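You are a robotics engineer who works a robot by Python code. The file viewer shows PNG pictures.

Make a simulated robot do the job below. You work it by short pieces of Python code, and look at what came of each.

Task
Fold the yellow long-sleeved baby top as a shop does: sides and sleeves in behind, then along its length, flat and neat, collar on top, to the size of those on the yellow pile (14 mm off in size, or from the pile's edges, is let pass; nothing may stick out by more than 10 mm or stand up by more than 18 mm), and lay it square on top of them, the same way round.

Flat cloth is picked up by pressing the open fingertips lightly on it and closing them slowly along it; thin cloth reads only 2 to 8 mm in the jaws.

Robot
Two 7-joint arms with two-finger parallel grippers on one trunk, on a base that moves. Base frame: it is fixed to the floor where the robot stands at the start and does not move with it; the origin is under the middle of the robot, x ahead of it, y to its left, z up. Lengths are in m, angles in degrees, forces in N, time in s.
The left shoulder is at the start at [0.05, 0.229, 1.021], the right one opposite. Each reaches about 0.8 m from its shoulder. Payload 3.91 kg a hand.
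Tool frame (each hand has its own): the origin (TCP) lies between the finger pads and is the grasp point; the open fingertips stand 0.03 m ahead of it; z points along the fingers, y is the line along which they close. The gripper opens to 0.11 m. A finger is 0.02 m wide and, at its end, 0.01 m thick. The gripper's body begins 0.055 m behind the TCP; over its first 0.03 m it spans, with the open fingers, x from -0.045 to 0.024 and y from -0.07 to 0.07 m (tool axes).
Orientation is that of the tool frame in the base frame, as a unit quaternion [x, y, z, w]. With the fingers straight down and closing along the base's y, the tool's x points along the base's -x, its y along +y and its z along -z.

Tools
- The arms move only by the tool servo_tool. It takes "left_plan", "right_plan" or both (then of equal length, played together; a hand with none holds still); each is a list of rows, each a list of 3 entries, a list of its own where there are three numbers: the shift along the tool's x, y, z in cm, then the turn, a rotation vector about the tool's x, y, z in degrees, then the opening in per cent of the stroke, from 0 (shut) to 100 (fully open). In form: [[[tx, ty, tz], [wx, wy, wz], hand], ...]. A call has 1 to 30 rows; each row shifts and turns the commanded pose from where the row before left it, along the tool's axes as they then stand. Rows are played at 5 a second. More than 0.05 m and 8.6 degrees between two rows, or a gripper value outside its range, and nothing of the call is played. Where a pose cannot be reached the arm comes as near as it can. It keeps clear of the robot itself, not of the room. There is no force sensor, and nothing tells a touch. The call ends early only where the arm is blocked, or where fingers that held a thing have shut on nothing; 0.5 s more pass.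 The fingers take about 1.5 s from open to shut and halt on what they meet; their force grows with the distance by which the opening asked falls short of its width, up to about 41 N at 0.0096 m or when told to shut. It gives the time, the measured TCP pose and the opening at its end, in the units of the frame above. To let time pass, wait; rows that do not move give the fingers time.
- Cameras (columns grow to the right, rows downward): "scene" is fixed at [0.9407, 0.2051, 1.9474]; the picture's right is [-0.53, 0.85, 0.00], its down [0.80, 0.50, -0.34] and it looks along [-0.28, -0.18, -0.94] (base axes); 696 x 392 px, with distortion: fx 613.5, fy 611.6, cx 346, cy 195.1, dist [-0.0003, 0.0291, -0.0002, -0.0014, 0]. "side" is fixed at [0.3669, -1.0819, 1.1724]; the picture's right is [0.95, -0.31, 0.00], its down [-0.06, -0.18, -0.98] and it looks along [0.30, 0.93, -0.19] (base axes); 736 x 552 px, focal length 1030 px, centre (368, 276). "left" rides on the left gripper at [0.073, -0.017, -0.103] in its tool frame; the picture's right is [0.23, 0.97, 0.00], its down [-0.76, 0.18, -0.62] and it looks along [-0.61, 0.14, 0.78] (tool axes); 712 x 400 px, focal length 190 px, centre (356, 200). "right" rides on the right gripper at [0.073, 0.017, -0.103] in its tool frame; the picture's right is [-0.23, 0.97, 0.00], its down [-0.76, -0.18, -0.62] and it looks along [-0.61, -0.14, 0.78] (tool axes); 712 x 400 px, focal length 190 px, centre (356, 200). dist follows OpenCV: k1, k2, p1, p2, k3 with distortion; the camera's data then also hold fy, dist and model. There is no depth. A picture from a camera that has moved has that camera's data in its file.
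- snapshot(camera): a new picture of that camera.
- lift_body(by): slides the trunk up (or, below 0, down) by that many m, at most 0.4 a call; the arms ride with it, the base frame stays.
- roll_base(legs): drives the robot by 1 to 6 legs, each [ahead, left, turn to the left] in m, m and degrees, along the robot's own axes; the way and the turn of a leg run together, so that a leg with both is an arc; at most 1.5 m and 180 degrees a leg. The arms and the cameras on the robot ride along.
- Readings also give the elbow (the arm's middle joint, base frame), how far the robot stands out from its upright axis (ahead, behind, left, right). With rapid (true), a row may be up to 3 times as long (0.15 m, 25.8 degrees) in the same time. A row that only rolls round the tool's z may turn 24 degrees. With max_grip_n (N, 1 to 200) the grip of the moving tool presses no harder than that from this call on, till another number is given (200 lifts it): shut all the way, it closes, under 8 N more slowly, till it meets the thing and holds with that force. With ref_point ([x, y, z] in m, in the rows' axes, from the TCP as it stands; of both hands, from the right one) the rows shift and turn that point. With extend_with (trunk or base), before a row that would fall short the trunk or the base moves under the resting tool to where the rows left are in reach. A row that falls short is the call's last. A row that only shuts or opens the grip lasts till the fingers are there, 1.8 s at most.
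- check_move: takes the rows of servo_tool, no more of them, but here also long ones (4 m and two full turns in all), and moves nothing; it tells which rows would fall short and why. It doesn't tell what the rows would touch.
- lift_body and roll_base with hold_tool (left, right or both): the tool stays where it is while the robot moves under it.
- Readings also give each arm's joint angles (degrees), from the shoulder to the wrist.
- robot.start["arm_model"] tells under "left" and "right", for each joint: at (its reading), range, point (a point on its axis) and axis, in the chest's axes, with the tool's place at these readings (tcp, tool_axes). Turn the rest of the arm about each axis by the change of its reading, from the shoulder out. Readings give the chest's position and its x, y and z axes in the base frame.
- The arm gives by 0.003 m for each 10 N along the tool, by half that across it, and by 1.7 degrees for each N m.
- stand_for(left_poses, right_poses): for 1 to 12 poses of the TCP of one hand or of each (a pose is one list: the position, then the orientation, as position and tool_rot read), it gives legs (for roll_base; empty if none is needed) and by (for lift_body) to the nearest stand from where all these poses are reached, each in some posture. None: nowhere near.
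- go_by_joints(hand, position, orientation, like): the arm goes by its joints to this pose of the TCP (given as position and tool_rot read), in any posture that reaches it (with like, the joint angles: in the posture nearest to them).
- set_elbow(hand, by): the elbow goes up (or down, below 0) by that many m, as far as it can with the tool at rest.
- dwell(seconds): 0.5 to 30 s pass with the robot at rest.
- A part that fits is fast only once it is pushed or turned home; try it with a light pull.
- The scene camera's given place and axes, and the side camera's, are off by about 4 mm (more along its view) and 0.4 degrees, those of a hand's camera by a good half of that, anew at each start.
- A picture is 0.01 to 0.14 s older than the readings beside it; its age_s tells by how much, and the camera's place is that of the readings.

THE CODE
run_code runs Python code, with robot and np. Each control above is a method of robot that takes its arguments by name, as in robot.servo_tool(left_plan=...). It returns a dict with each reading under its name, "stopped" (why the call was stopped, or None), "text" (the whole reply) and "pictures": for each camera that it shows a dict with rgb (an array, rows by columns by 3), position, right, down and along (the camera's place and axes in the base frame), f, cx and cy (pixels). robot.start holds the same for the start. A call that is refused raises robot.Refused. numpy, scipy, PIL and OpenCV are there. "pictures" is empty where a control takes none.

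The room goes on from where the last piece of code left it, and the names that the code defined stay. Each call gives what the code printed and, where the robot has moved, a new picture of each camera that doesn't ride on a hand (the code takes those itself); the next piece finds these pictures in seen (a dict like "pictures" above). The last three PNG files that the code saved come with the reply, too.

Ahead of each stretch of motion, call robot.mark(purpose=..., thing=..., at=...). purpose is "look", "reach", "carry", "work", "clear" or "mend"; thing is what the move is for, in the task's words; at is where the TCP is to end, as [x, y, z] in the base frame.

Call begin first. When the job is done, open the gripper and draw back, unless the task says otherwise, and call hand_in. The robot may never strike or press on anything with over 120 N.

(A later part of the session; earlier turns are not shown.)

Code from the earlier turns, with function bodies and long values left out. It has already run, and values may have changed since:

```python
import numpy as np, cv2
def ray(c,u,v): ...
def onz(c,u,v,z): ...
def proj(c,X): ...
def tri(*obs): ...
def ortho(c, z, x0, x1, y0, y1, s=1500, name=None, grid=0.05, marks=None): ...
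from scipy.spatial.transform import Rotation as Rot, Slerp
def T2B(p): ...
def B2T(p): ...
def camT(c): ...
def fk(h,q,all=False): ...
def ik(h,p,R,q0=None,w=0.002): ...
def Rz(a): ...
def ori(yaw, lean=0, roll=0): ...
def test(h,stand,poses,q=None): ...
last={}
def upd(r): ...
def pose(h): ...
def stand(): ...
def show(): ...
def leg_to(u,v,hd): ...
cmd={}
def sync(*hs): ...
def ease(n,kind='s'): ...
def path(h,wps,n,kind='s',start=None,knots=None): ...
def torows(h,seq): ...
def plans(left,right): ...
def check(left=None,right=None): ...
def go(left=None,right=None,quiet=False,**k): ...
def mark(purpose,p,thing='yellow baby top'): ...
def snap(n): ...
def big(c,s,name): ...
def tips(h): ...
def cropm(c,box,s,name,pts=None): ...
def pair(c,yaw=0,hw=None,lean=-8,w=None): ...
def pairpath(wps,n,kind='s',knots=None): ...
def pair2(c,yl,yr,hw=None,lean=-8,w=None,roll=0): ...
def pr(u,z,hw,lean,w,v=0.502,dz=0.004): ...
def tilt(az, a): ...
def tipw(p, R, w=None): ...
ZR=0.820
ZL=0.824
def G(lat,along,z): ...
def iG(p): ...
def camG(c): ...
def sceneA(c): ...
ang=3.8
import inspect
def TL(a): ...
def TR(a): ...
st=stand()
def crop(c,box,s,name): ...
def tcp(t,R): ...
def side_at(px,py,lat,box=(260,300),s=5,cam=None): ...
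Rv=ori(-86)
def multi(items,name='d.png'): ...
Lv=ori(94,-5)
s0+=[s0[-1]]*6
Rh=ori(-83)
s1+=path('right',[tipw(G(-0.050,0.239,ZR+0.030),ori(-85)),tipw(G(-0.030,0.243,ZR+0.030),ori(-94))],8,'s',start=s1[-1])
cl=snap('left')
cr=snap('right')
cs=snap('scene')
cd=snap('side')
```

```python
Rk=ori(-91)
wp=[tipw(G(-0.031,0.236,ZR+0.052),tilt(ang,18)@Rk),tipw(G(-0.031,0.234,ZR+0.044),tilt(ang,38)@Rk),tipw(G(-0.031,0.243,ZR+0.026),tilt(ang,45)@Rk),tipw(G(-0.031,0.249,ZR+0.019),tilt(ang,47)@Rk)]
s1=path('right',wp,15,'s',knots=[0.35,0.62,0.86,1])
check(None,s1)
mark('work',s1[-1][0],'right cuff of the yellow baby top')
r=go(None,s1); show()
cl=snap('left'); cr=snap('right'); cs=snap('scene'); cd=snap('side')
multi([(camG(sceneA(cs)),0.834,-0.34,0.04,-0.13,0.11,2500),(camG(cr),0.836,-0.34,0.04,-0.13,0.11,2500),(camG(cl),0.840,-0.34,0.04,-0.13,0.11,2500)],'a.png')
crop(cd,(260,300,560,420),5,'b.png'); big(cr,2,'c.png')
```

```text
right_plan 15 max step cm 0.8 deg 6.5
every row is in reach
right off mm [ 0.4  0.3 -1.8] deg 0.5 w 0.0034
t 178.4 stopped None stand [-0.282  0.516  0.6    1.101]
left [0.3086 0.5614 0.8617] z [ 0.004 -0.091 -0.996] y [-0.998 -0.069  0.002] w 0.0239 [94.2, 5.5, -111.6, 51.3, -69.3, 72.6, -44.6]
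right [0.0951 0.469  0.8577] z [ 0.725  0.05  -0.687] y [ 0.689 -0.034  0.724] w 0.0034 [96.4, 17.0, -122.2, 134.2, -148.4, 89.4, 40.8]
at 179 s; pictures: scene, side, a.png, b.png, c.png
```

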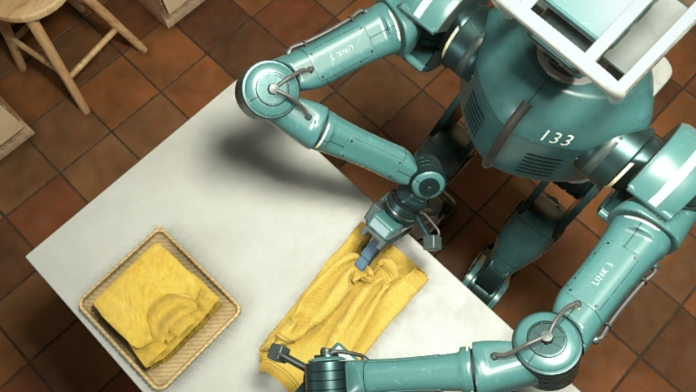

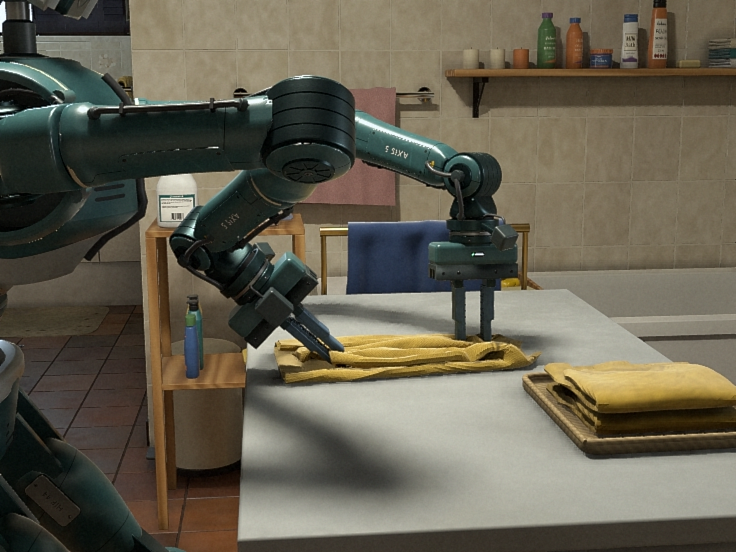

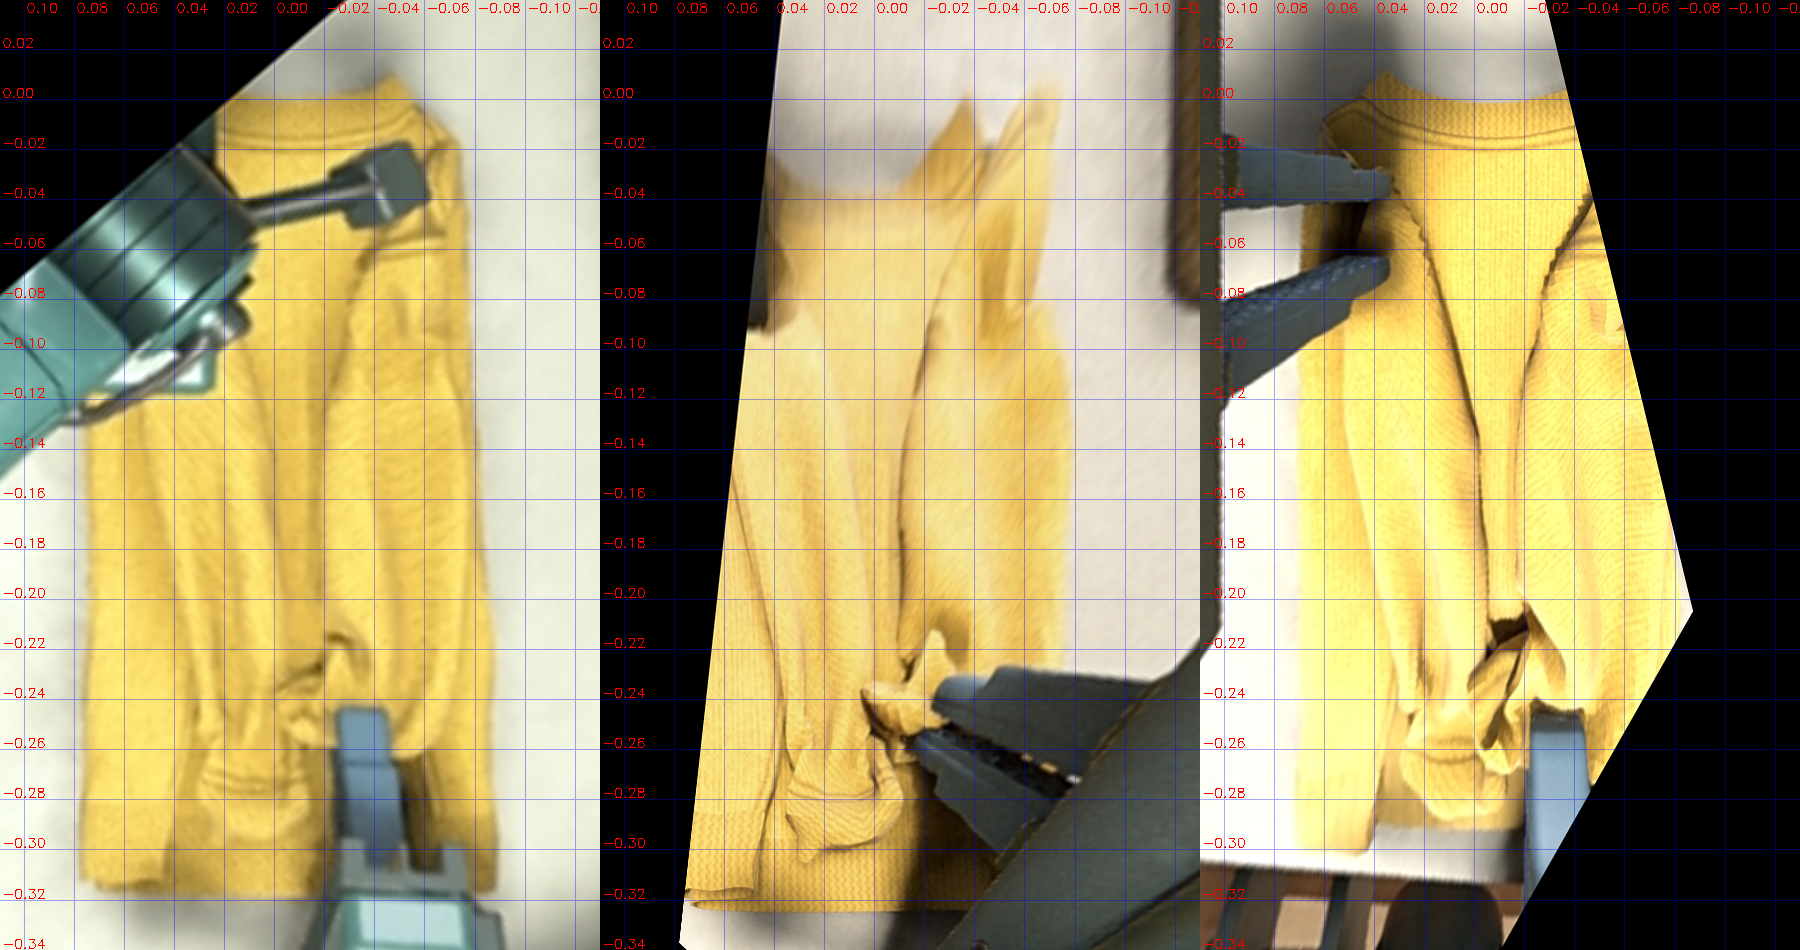

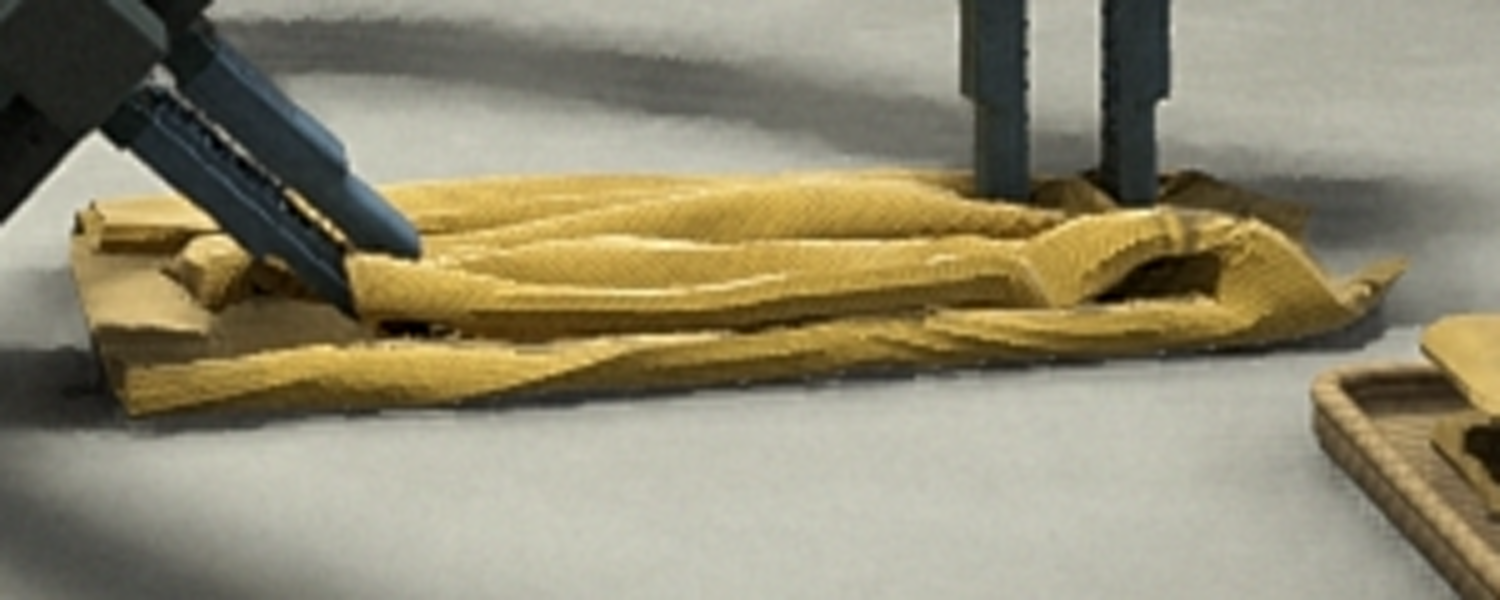

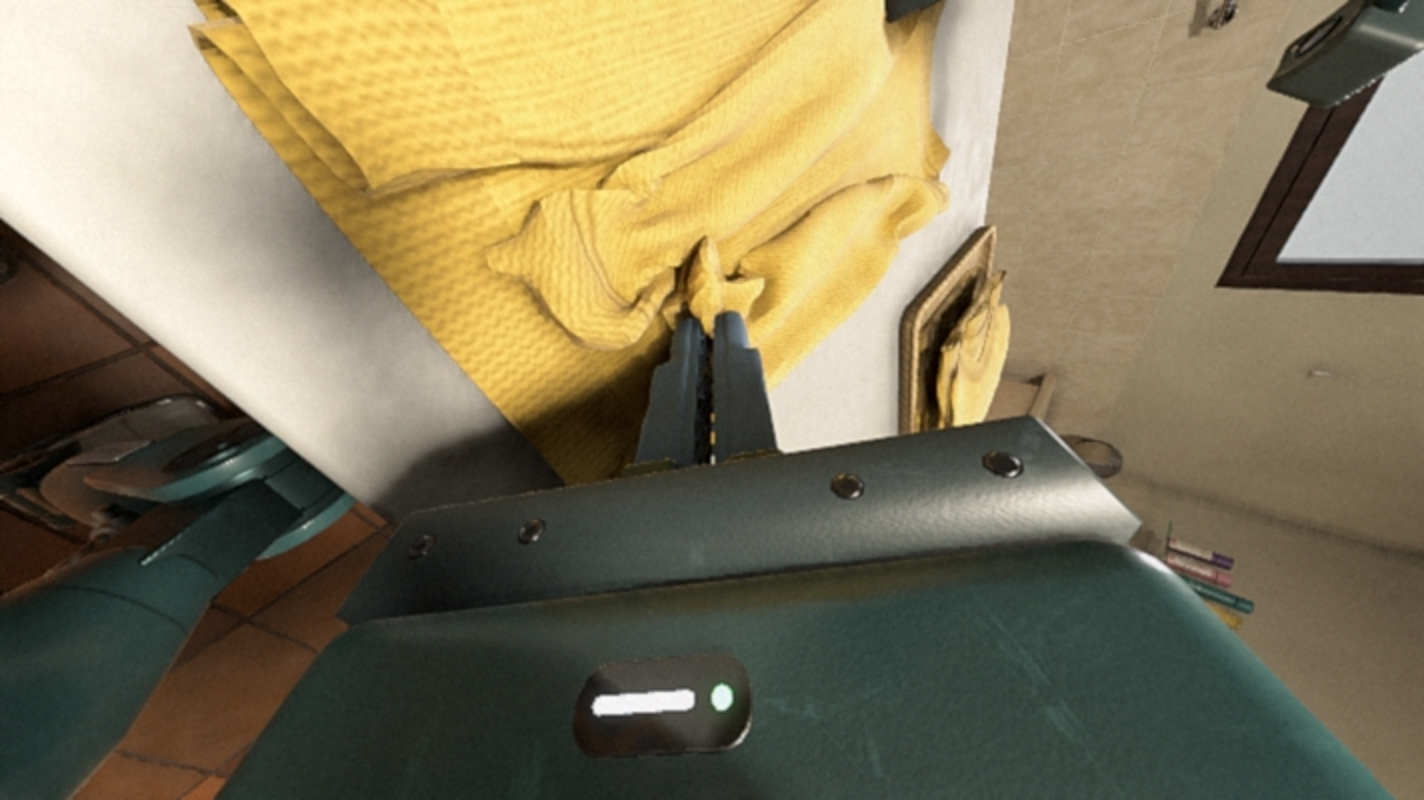

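```python
R=cmd['right'][1]
s1=path('right',[tipw(G(-0.031,0.251,ZR+0.0155),R)],2,'l')
p=s1[-1][0]
s1+=path('right',[(p+R[:,1]*0.008,R,0.020)],4,'l',start=s1[-1])
s1+=path('right',[(s1[-1][0]-R[:,2]*0.022,R,0.020),tipw(G(-0.030,0.256,ZR+0.048),tilt(ang,20)@Rk,0.016),tipw(G(-0.028,0.240,ZR+0.042),ori(-88),0.014)],13,'s',start=s1[-1],knots=[0.25,0.65,1])
check(None,s1)
mark('clear',s1[-1][0],'right cuff of the yellow baby top')
r=go(None,s1); show()
cl=snap('left'); cr=snap('right'); cs=snap('scene'); cd=snap('side')
multi([(camG(sceneA(cs)),0.834,-0.34,0.04,-0.13,0.11,2500),(camG(cr),0.838,-0.34,0.04,-0.13,0.11,2500),(camG(cl),0.842,-0.34,0.04,-0.13,0.11,2500)],'a.png')
crop(cd,(260,300,560,420),5,'b.png'); big(cr,2,'c.png')
```

```text
right_plan 19 max step cm 0.8 deg 6.8
every row is in reach
right off mm [ 0.6  0.2 -0.9] deg 0.1 w 0.0136
t 182.6 stopped None stand [-0.282  0.516  0.6    1.101]
left [0.3087 0.5614 0.8617] z [ 0.004 -0.091 -0.996] y [-0.998 -0.069  0.002] w 0.0239 [94.2, 5.5, -111.6, 51.4, -69.3, 72.6, -44.6]
right [0.126  0.4738 0.8911] z [-0.002  0.001 -1.   ] y [ 0.999  0.034 -0.002] w 0.0136 [98.8, 23.8, -103.6, 106.3, -84.9, 78.1, -10.3]
at 183 s; pictures: scene, side, a.png, b.png, c.png
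```

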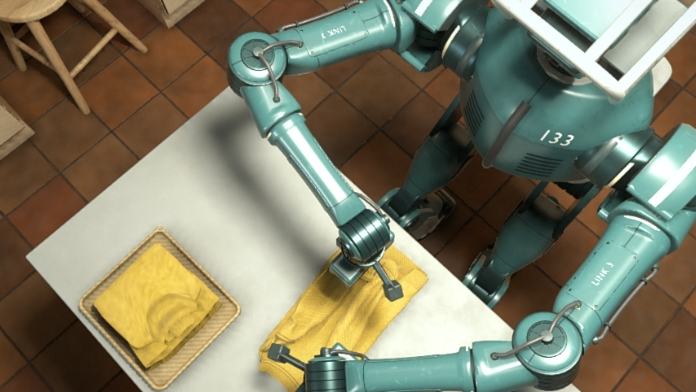

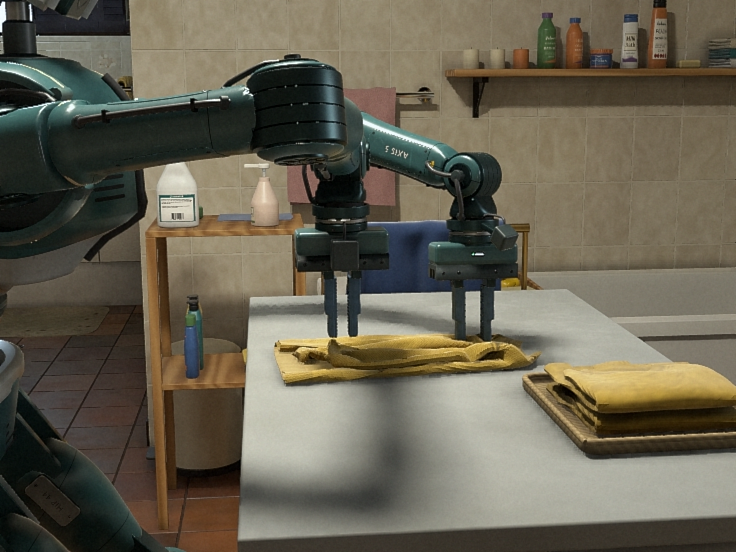

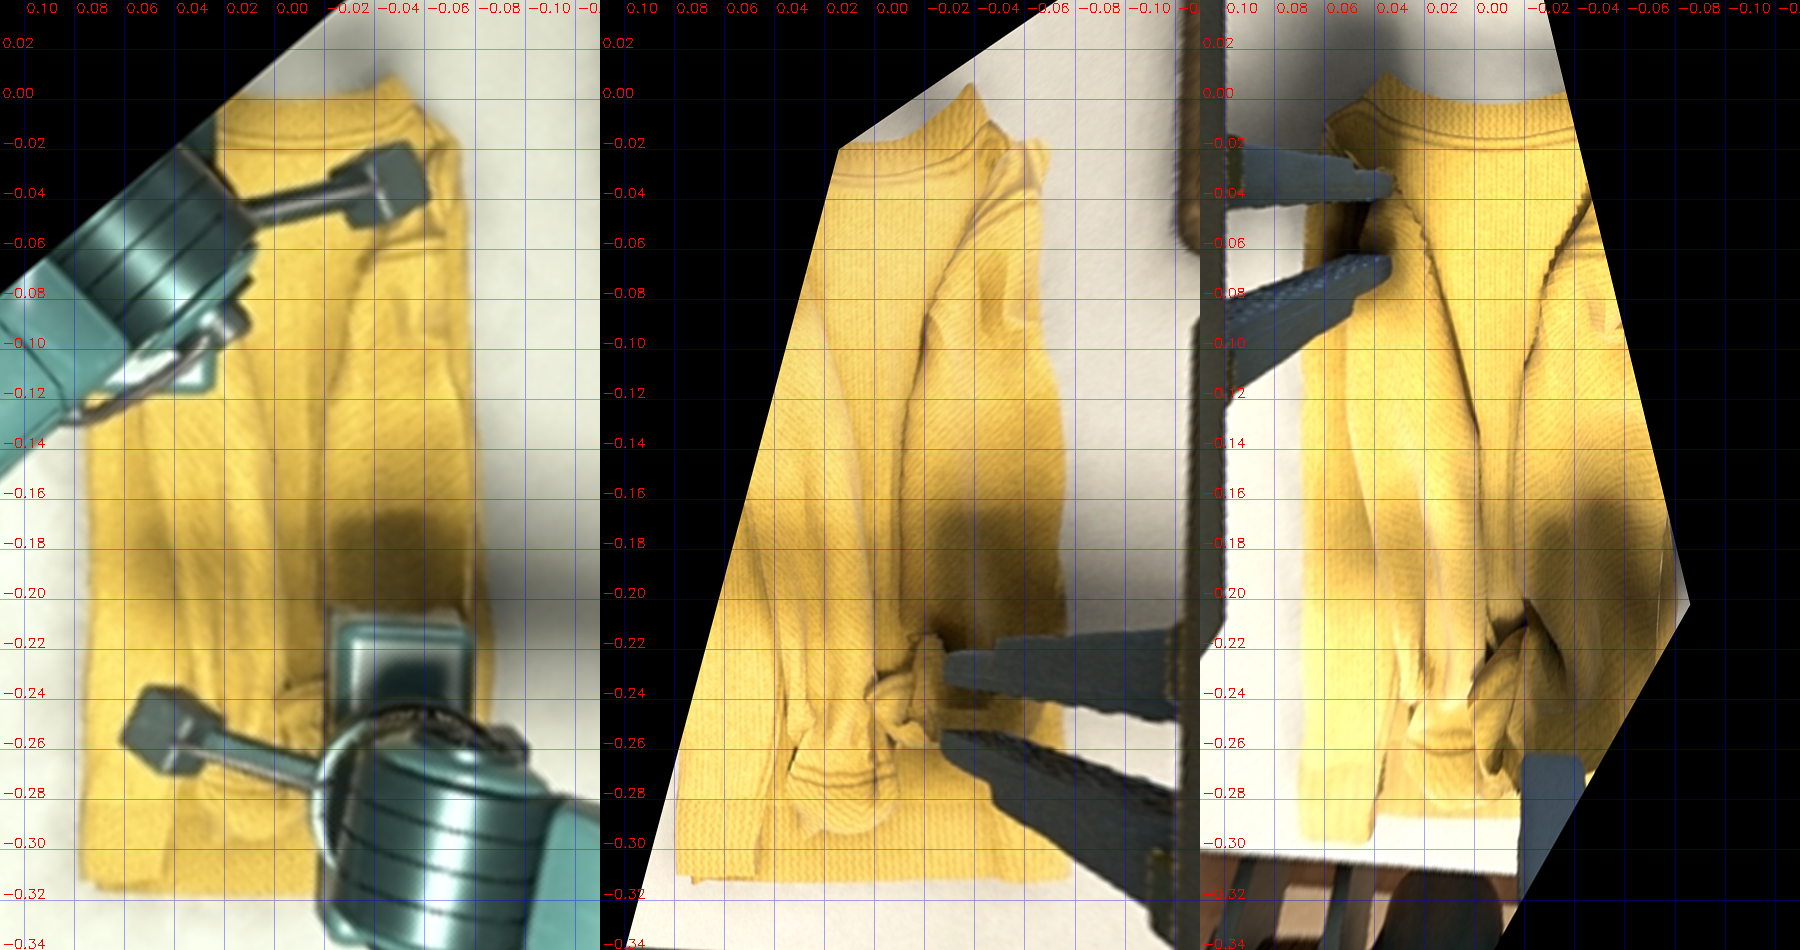

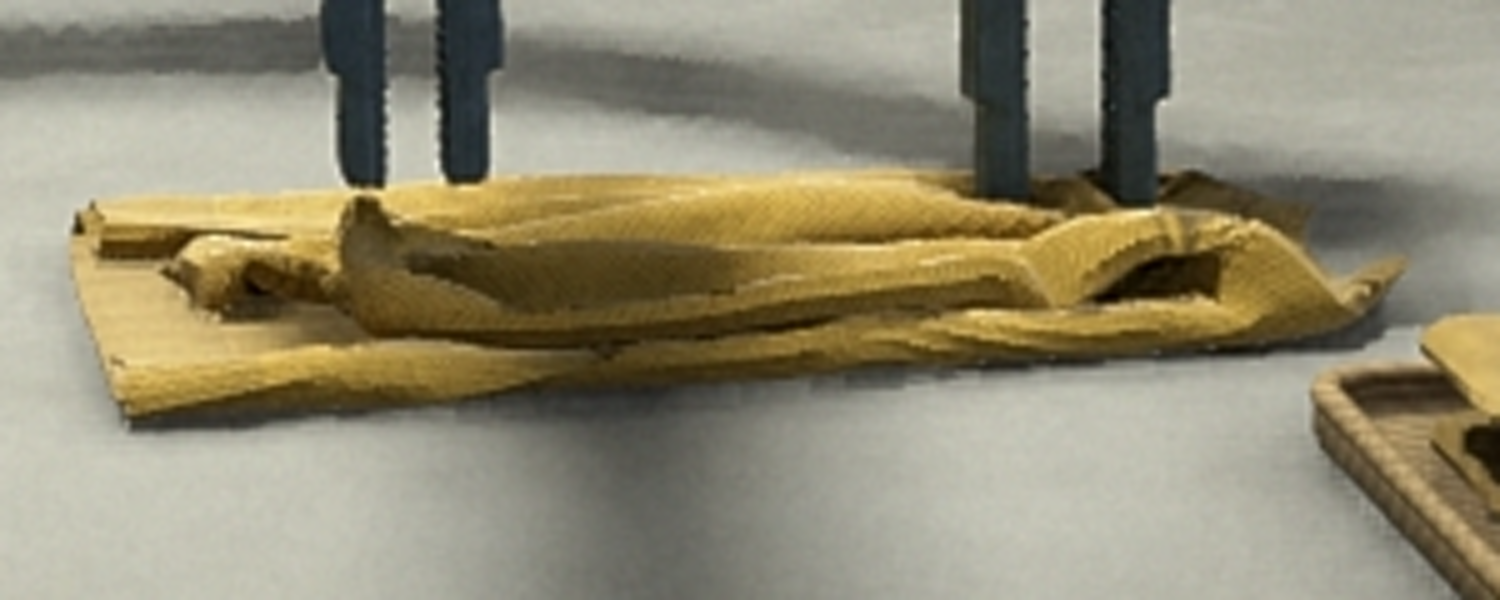

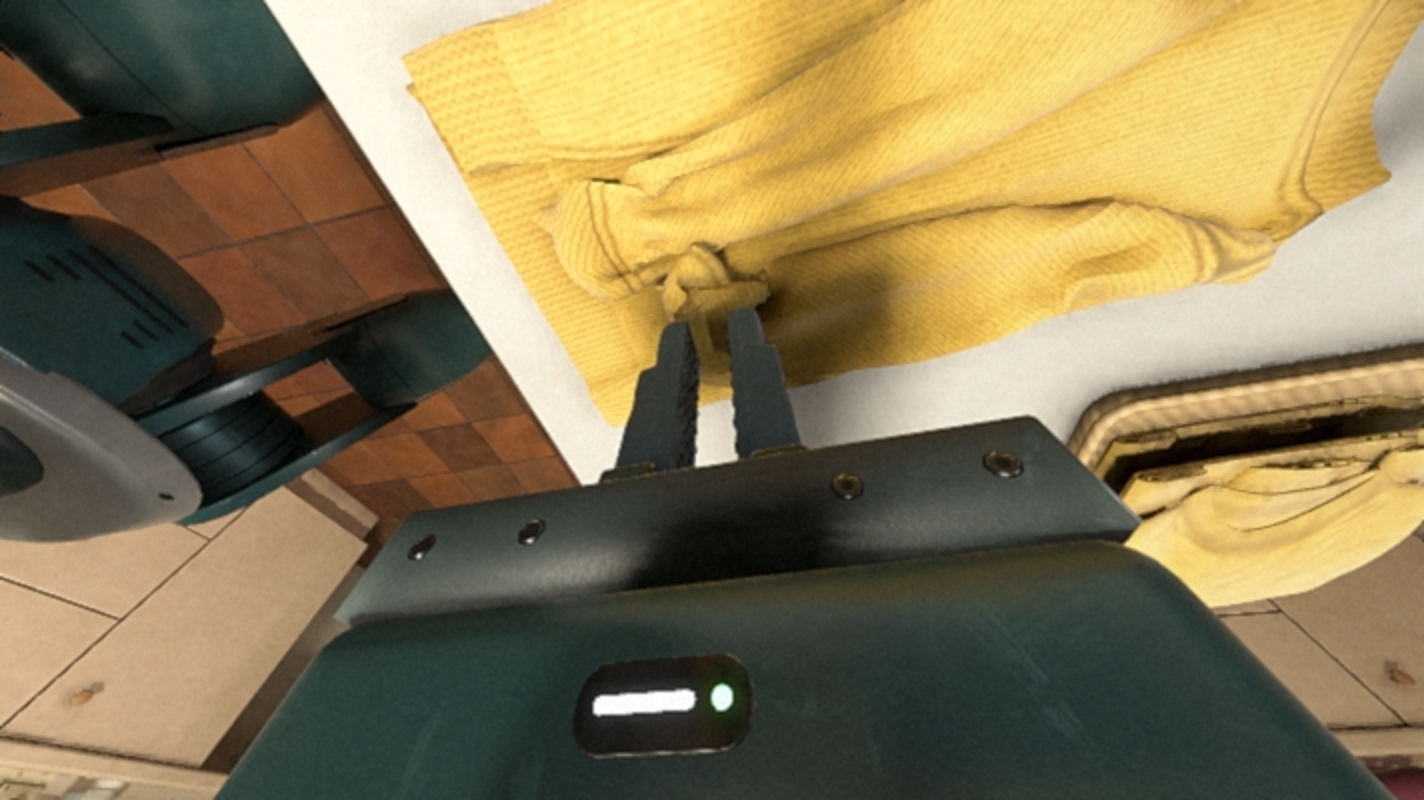

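```python
Rp=ori(-88)
s1=path('right',[tipw(G(-0.028,0.238,ZR+0.034),Rp,0.014),tipw(G(-0.028,0.245,ZR+0.020),Rp,0.014),tipw(G(-0.028,0.246,ZR+0.006),Rp,0.014)],7,'s')
s1+=path('right',[tipw(G(-0.028,0.246,ZR+0.0052),Rp,0.014)],3,'l',start=s1[-1])
s0=path('left',[tipw(G(0.048,0.052,ZL+0.04),Lv,0.024),tipw(G(0.15,0.04,ZL+0.07),ori(94,-20),0.03)],10,'s')
mark('work',s1[-1][0],'right sleeve of the yellow baby top')
r=go(s0,s1)
s1=path('right',[tipw(G(-0.028,0.246,ZR+0.036),Rp,0.016),tipw(G(0.005,0.19,ZR+0.048),Rp,0.026),tipw(G(0.016,0.155,ZR+0.040),Rp,0.03)],9,'s')
r=go(None,s1); show()
cl=snap('left'); cr=snap('right'); cs=snap('scene'); cd=snap('side')
multi([(camG(sceneA(cs)),0.834,-0.34,0.04,-0.13,0.11,2500),(camG(cr),0.838,-0.34,0.04,-0.13,0.11,2500),(camG(cl),0.842,-0.34,0.04,-0.13,0.11,2500)],'a.png')
crop(cd,(260,300,560,420),5,'b.png'); big(cl,2,'c.png')
```

```text
left off mm [ 0.9 -1.1  0.4] deg 0.1 w 0.0301
right off mm [0.5 0.6 1.7] deg 0.1 w 0.0136
right off mm [ 0.4 -0.3 -2. ] deg 0.2 w 0.029
t 187.2 stopped None stand [-0.282  0.516  0.6    1.1  ]
left [0.3137 0.6736 0.9226] z [ 0.021 -0.342 -0.94 ] y [-0.998 -0.068  0.002] w 0.0301 [97.7, 28.5, -105.0, 63.1, -61.8, 71.8, -57.4]
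right [0.2077 0.523  0.888 ] z [-0.003 -0.    -1.   ] y [ 0.999  0.033 -0.003] w 0.029 [95.6, 10.7, -102.0, 79.8, -82.4, 80.2, -23.4]
at 187 s; pictures: scene, side, a.png, b.png, c.png
```

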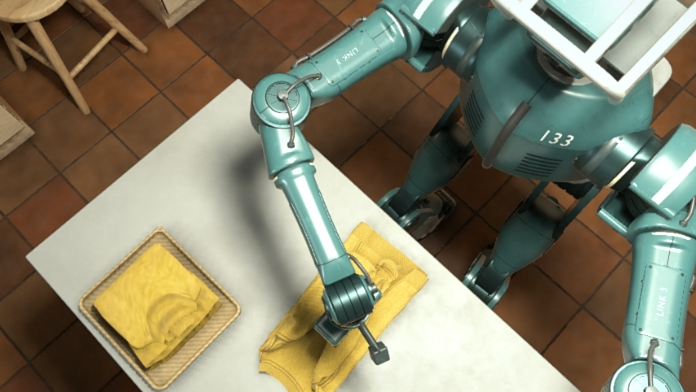

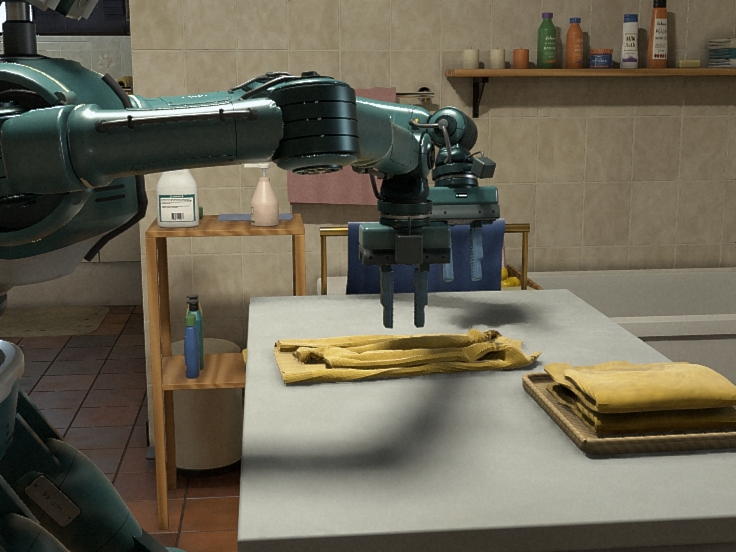

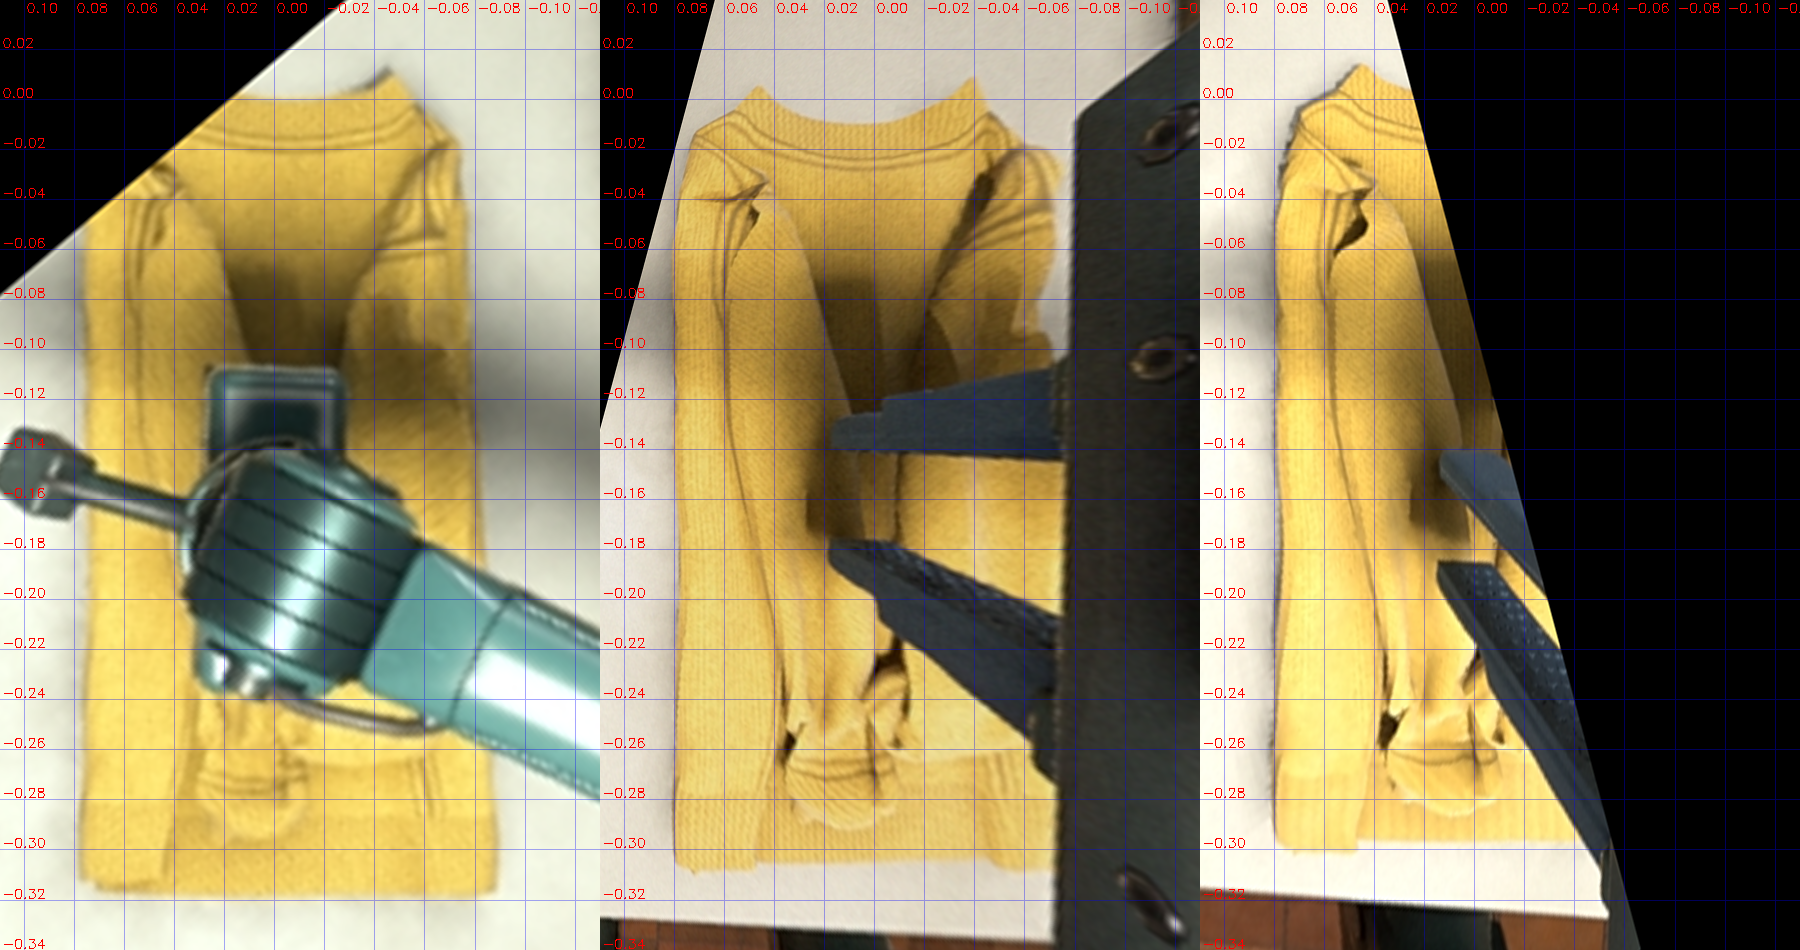

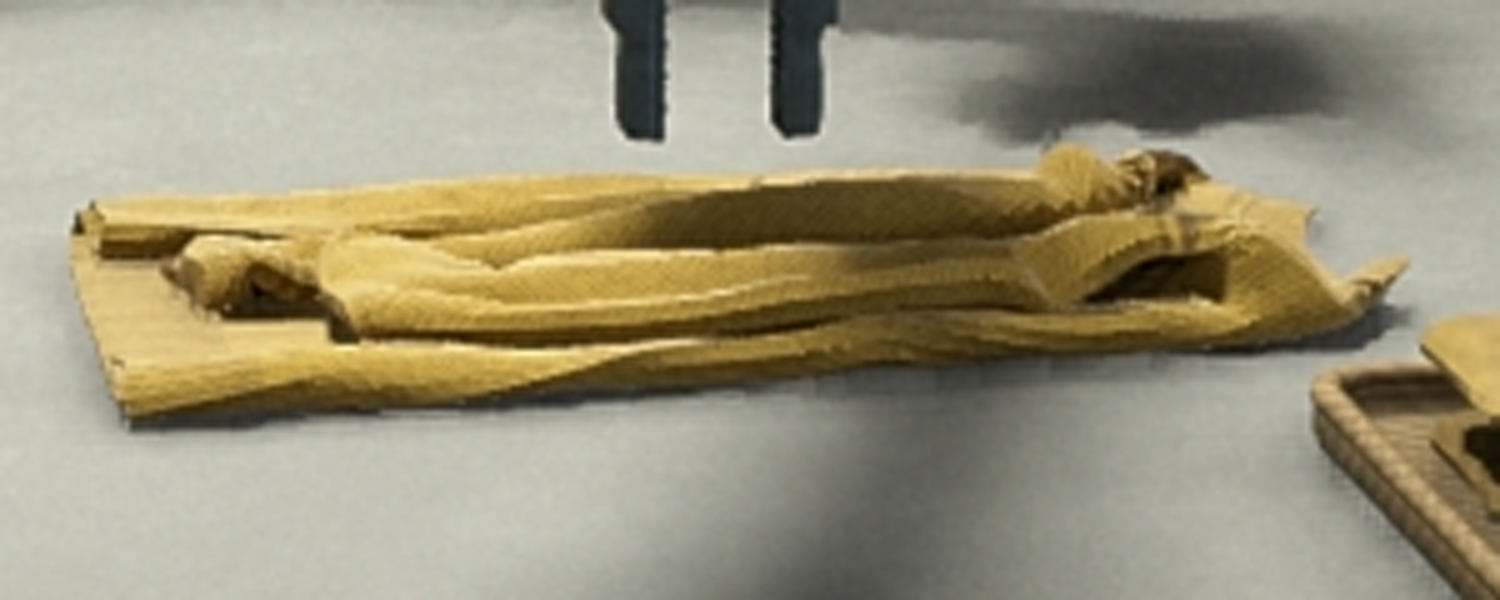

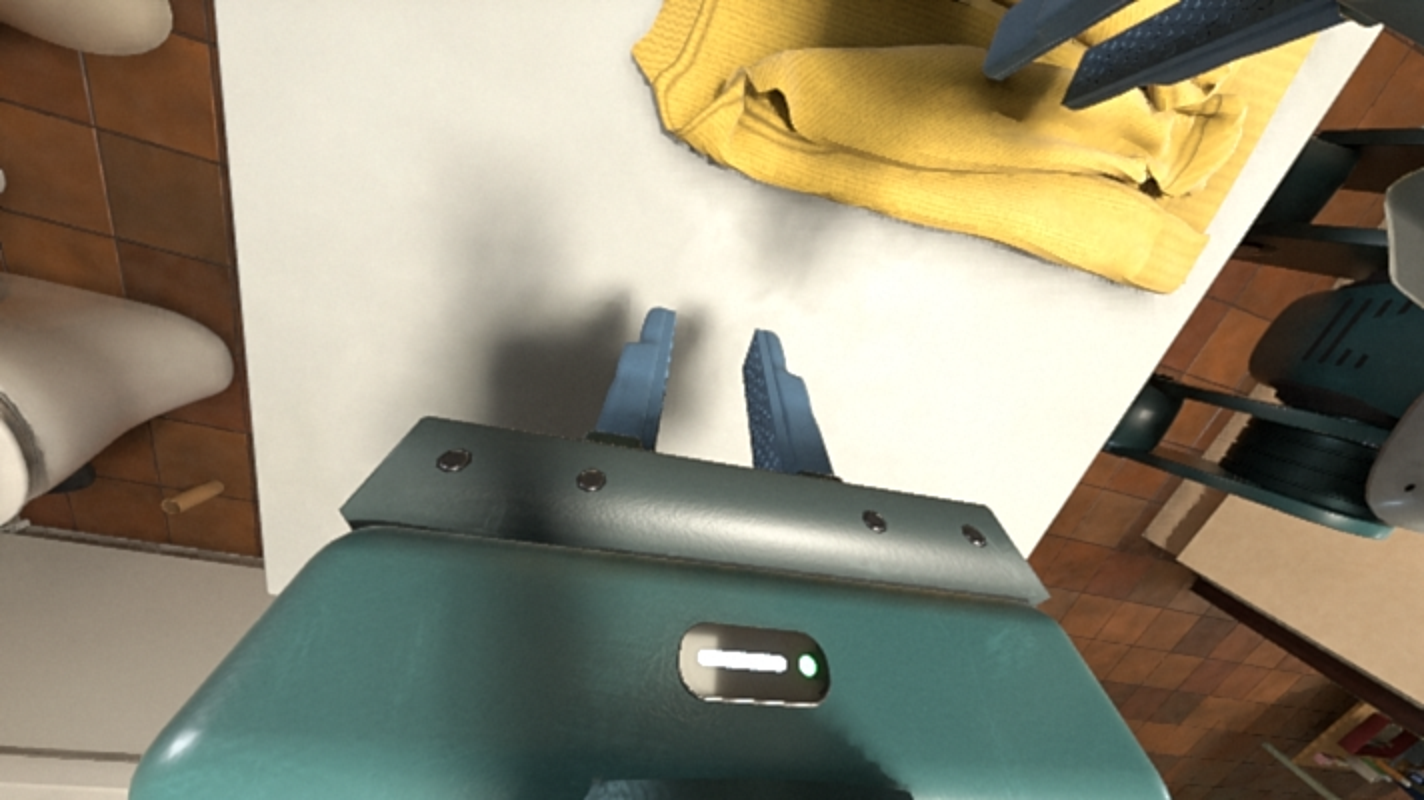

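```python
for h in('left','right'):
    print(h,[ (j.get('range')) for j in robot.start['arm_model'][h]['joints']] if 'joints' in robot.start['arm_model'][h] else robot.start['arm_model'][h].keys())
Ls=ori(94,-18); Rs_=ori(-86,-18)
s0=path('left',[tipw(G(0.058,0.008,ZL+0.040),Ls,0.038)],11,'s')
s0=[cmd['left']]*3+s0
s1=path('right',[tipw(G(-0.030,0.10,ZR+0.058),ori(-87,-10),0.034),tipw(G(-0.063,0.017,ZR+0.045),Rs_,0.038)],14,'s')
check(s0,s1)
def foldposes(h,al0,alend):
    R=Ls if h=='left' else Rs_; lat=0.058 if h=='left' else -0.063; z0=ZL if h=='left' else ZR
    return [tipw(G(lat,a,z0+z),tilt(ang,t)@R,0.0) for a,z,t in[(al0,0.004,0),(0.06,0.05,0),(0.11,0.10,3),(0.165,0.128,15),(0.225,0.11,35),(0.27,0.07,52),(alend,0.04,60)]]
for h in('left','right'):
    P=foldposes(h,0.027,0.297)
    q=test(h,st,[(p[0],p[1]) for p in P[:4]],np.array(last[h+'_joint angles']))
    q=test(h,(-0.44,0.47,0.6,1.10),[(p[0],p[1]) for p in P[3:]],q)
```

```text
left dict_keys(['at', 'range', 'point', 'axis', 'slides', 'tcp', 'tool_axes'])
right dict_keys(['at', 'range', 'point', 'axis', 'slides', 'tcp', 'tool_axes'])
left_plan 14 max step cm 1.2 deg 0.2
right_plan 14 max step cm 1.5 deg 2.0
every row is in reach
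left [0.332 0.583 0.857] [  90.   11. -106.   47.  -63.   67.  -56.] err 0.0000 0.0 elb [ 0.36  0.27 -0.01]
left [0.299 0.581 0.903] [  97.   18. -107.   64.  -64.   67.  -47.] err 0.0000 0.0 elb [0.35 0.31 0.03]
left [0.247 0.577 0.952] [ 105.   26. -107.   83.  -67.   65.  -35.] err 0.0000 0.0 elb [0.33 0.35 0.07]
left [0.187 0.573 0.98 ] [ 113.   33. -108.  108.  -83.   58.  -15.] err 0.0000 0.0 elb [0.3  0.38 0.1 ]
left [0.187 0.573 0.98 ] [ 102.   23. -102.   65.  -73.   65.  -49.] err 0.0000 0.0 elb [0.34 0.33 0.06]
left [0.118 0.569 0.957] [ 100.   38. -102.  103. -112.   54.  -17.] err 0.0000 0.0 elb [0.3  0.4  0.04]
left [0.067 0.565 0.912] [  86.   43. -101.  121. -154.   60.    5.] err 0.0000 0.0 elb [ 0.29  0.43 -0.02]
left [0.038 0.563 0.878] [ 104.   32. -127.  125. -161.   63.   29.] err 0.0101 7.3 elb [0.32 0.38 0.05]
right [0.341 0.444 0.853] [ 84.  11. -93.  40. -74.  76. -67.] err 0.0000 0.0 elb [ 0.36 -0.27 -0.03]
right [0.308 0.441 0.899] [ 89.  20. -92.  59. -75.  77. -56.] err 0.0000 0.0 elb [ 0.35 -0.31 -0.01]
right [0.257 0.438 0.948] [ 94.  30. -92.  81. -76.  76. -44.] err 0.0000 0.0 elb [ 0.33 -0.36  0.02]
right [0.196 0.434 0.976] [ 98.  41. -91. 107. -88.  70. -28.] err 0.0000 0.0 elb [ 0.3  -0.42  0.03]
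right [0.196 0.434 0.976] [ 94.  14. -88.  55. -83.  72. -55.] err 0.0000 0.0 elb [ 0.35 -0.29  0.02]
right [0.127 0.429 0.953] [  89.   32.  -88.   97. -114.   60.  -28.] err 0.0000 0.0 elb [ 0.32 -0.38 -0.01]
right [0.076 0.426 0.908] [  75.   38.  -88.  116. -153.   59.   -9.] err 0.0000 0.0 elb [ 0.3  -0.41 -0.07]
right [0.047 0.424 0.874] [  60.   40.  -79.  120. -161.   60.  -17.] err 0.0087 6.5 elb [ 0.27 -0.41 -0.12]
at 187 s; pictures: scene, side
```

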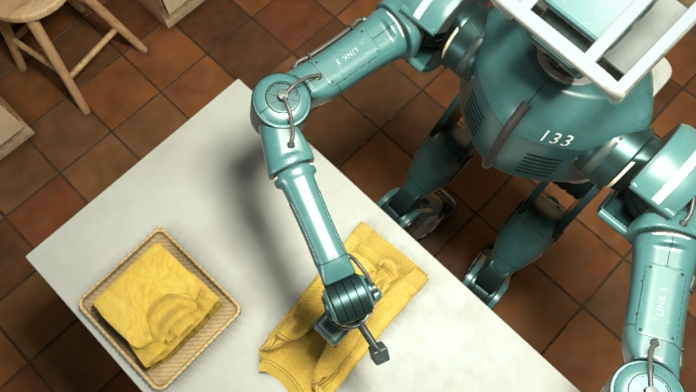

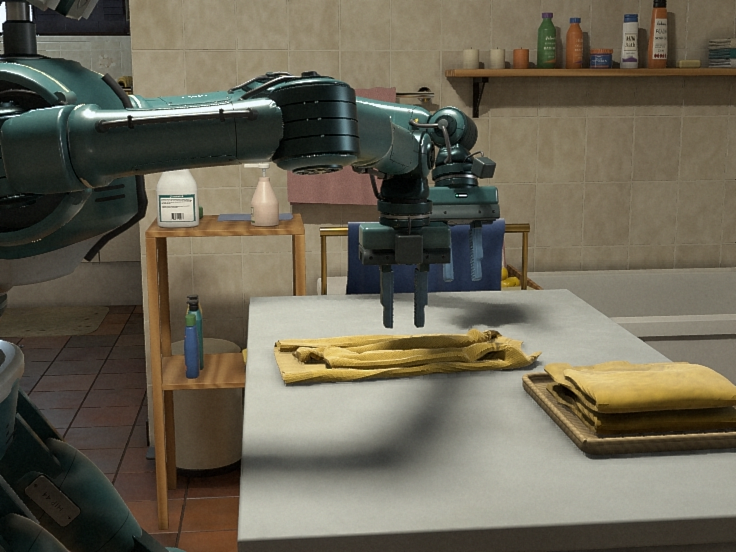

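```python
for h in('left','right'): print(h,np.round(robot.start['arm_model'][h]['range']).tolist())
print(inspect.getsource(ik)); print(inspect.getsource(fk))
for h in('left','right'):
    P=foldposes(h,0.027,0.297)
    q=test(h,st,[(p[0],p[1]) for p in P[3:4]],np.array(last[h+'_joint angles']))
    q=test(h,(-0.50,0.50,0.6,1.10),[(p[0],p[1]) for p in P[3:]],q)
print(last['text'][:1500])
```

```text
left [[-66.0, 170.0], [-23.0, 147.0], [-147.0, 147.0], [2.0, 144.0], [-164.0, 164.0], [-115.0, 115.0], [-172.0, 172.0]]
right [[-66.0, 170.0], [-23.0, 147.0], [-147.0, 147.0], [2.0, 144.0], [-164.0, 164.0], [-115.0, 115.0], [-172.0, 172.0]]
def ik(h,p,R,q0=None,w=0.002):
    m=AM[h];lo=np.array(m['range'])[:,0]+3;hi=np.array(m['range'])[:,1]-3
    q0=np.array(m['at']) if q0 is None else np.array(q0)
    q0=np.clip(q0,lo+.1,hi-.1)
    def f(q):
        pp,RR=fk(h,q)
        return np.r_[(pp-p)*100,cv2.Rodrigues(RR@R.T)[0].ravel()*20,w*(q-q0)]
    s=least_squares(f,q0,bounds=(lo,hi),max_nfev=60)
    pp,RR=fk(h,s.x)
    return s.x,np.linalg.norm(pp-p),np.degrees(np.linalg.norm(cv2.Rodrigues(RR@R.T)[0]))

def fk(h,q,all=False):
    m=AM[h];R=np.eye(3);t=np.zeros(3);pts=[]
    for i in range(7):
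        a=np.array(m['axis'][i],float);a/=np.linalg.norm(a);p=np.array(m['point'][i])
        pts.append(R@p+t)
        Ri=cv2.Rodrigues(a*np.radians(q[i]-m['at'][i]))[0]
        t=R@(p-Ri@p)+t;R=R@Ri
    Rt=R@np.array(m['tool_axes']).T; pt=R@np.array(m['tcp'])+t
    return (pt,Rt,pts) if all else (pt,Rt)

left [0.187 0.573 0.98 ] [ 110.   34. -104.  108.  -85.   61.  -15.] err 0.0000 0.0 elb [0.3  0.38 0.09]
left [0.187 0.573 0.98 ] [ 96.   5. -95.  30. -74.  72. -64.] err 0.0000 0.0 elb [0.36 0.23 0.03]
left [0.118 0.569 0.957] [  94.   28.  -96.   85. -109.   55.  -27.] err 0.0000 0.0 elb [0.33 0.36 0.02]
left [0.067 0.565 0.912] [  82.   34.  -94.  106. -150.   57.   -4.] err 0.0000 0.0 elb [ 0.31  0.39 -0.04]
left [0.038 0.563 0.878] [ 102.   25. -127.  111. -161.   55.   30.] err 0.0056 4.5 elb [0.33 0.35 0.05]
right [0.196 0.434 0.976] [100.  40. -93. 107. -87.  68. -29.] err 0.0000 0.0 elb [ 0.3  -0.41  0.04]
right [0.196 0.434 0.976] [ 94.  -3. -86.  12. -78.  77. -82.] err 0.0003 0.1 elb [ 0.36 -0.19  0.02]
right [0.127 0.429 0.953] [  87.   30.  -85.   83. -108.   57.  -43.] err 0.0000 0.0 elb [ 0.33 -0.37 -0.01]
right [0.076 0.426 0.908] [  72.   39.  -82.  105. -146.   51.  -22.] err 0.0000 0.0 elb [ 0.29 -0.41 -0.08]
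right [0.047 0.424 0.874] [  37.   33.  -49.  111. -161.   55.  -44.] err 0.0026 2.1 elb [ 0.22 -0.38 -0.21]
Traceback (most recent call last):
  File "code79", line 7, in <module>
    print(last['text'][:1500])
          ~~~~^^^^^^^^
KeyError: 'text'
at 187 s; pictures: none, as the robot has not moved
```

```python
def hR(psi,lam,theta,camside):
    e=Rz(psi)@np.array([1.,0,0]); l=Rz(psi)@np.array([0,1.,0]); c,s=np.cos(np.radians(lam)),np.sin(np.radians(lam))
    z=e*c+l*s; x=camside*(-e*s+l*c); y=np.cross(z,x)
    return Rot.from_rotvec(l*np.radians(theta)).as_matrix()@np.c_[x,y,z]
rng=np.random.default_rng(0)
def sols(h,stand,p,R,n=14):
    bu,bv,hd,zc=stand; pc=Rz(-hd)@(np.array(p)-[bu,bv,zc]);Rc=Rz(-hd)@R; out={}
    for q5,q6 in((-80,60),(80,60),(-80,-60),(80,-60),(0,-50),(0,50)):
      for q7 in(-100,100):
        for q1,q2,q3 in((90,30,-100),(40,20,-30)):
            q,e,a=ik(h,pc,Rc,[q1,q2,q3,80,q5,q6,q7])
            if e<0.001 and a<0.5: out[(q3,np.sign(q[5]))]=np.round(q)
    return out
for h,lam,lat in(('left',28,0.06),('right',55,-0.035)):
    for cam in(1,-1):
        print('==',h,'camside',cam)
        for nm,stn,c,psi,th in(('pick',(-0.48,0.28,0,1.10),(-0.005,0.49,0.828),0,0),('pile',(-0.24,0.30,0,1.10),(0.424,0.29,0.89),-89,25)):
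            R=hR(psi,lam,th,cam); p=np.array(c)+Rz(psi)@np.array([0,lat,0])-0.03*R[:,2]
            for k,q in sols(h,stn,p,R).items(): print(nm,k,q)
```

```text
== left camside 1
pick (-30, np.float64(-1.0)) [ 26.  45. -73. 115. -51. -95.   9.]
pick (-100, np.float64(1.0)) [  38.   46.  -87.  115.  135.  102. -165.]
pick (-30, np.float64(1.0)) [-16.  -2. -10. 115.  98.  37. 164.]
pick (-100, np.float64(-1.0)) [  59.   43. -113.  115.  -31. -112.   28.]
pile (-100, np.float64(1.0)) [ 77.  14. -89.  41. -31.  32.   3.]
pile (-30, np.float64(1.0)) [ 69.  12. -65.  41. -62.  38.  13.]
pile (-30, np.float64(-1.0)) [  57.   -5.   -5.   41.   59.  -59. -167.]
pile (-100, np.float64(-1.0)) [  67.   11.  -58.   41.  111.  -40. -165.]
== left camside -1
pick (-30, np.float64(-1.0)) [  29.   45.  -77.  115.  -50.  -97. -169.]
pick (-100, np.float64(1.0)) [ 41.  46. -91. 115. 137. 104.  17.]
pick (-30, np.float64(1.0)) [ -6.  23. -30. 115. 109.  64.  -8.]
pick (-100, np.float64(-1.0)) [  59.   43. -113.  115.  -31. -112. -152.]
pile (-100, np.float64(1.0)) [  87.   11. -120.   41.   15.   30.  162.]
pile (-30, np.float64(1.0)) [  84.   13. -110.   41.    0.   30.  169.]
pile (-30, np.float64(-1.0)) [ 57.  -4.  -6.  41.  61. -58.  13.]
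pile (-100, np.float64(-1.0)) [ 66.  11. -57.  41. 109. -40.  15.]
== right camside 1
pick (-100, np.float64(1.0)) [  74.    7. -124.   89.  125.   50.   48.]
pick (-30, np.float64(1.0)) [  11.   -3.  -41.   89. -118.   17. -146.]
pick (-100, np.float64(-1.0)) [ 23.   8. -58.  89.   1.  -6. 112.]
pick (-30, np.float64(-1.0)) [ 22.   7. -57.  89.   7.  -6. 106.]
pile (-100, np.float64(1.0)) [ 39. -20. -41.  64. 119.  82.   3.]
pile (-30, np.float64(-1.0)) [  48.  -12.  -58.   64.  -42.  -92. -169.]
pile (-100, np.float64(-1.0)) [  88.  -12. -121.   64.   32.  -96. -129.]
pile (-30, np.float64(1.0)) [ 39. -20. -41.  64. 119.  82.   3.]
== right camside -1
pick (-100, np.float64(-1.0)) [  63.   12. -110.   89.  -60.  -40.   39.]
pick (-30, np.float64(-1.0)) [ 37.  14. -77.  89. -61. -16.  11.]
pick (-100, np.float64(1.0)) [ 28.  10. -64.  89. 140.   8. 159.]
pick (-30, np.float64(1.0)) [ 26.  10. -63.  89. 148.   7. 150.]
pile (-100, np.float64(1.0)) [  48.  -12.  -58.   64.  138.   92. -169.]
pile (-30, np.float64(1.0)) [  48.  -12.  -58.   64.  138.   92. -169.]
pile (-30, np.float64(-1.0)) [ 51. -11. -63.  64. -36. -94.  14.]
pile (-100, np.float64(-1.0)) [  91.  -14. -126.   64.   38.  -93.   55.]
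at 187 s; pictures: none, as the robot has not moved
```

```python
mark('reach',s1[-1][0],'shoulders of the yellow baby top')
r=go(s0,s1); show()
cl=snap('left'); cr=snap('right'); cs=snap('scene'); cd=snap('side')
multi([(camG(cl),0.830,-0.10,0.05,-0.03,0.11,6000),(camG(cr),0.826,-0.10,0.05,-0.11,0.03,6000)],'a.png')
big(cl,2,'b.png'); big(cr,2,'c.png')
```

```text
left off mm [ 0.7 -1.2  0.2] deg 0.2 w 0.0361
right off mm [-0.6  0.5 -2.3] deg 0.3 w 0.0379
t 190.6 stopped None stand [-0.282  0.516  0.6    1.1  ]
left [0.3512 0.5829 0.8927] z [ 0.023 -0.311 -0.95 ] y [-0.998 -0.069 -0.001] w 0.0361 [91.9, 7.5, -103.9, 38.6, -62.3, 73.4, -59.8]
right [0.3503 0.4448 0.8912] z [-0.023  0.304 -0.952] y [ 0.998  0.068 -0.002] w 0.0379 [87.7, 9.7, -91.6, 37.7, -73.4, 79.9, -67.1]
at 191 s; pictures: scene, side, a.png, b.png, c.png
```

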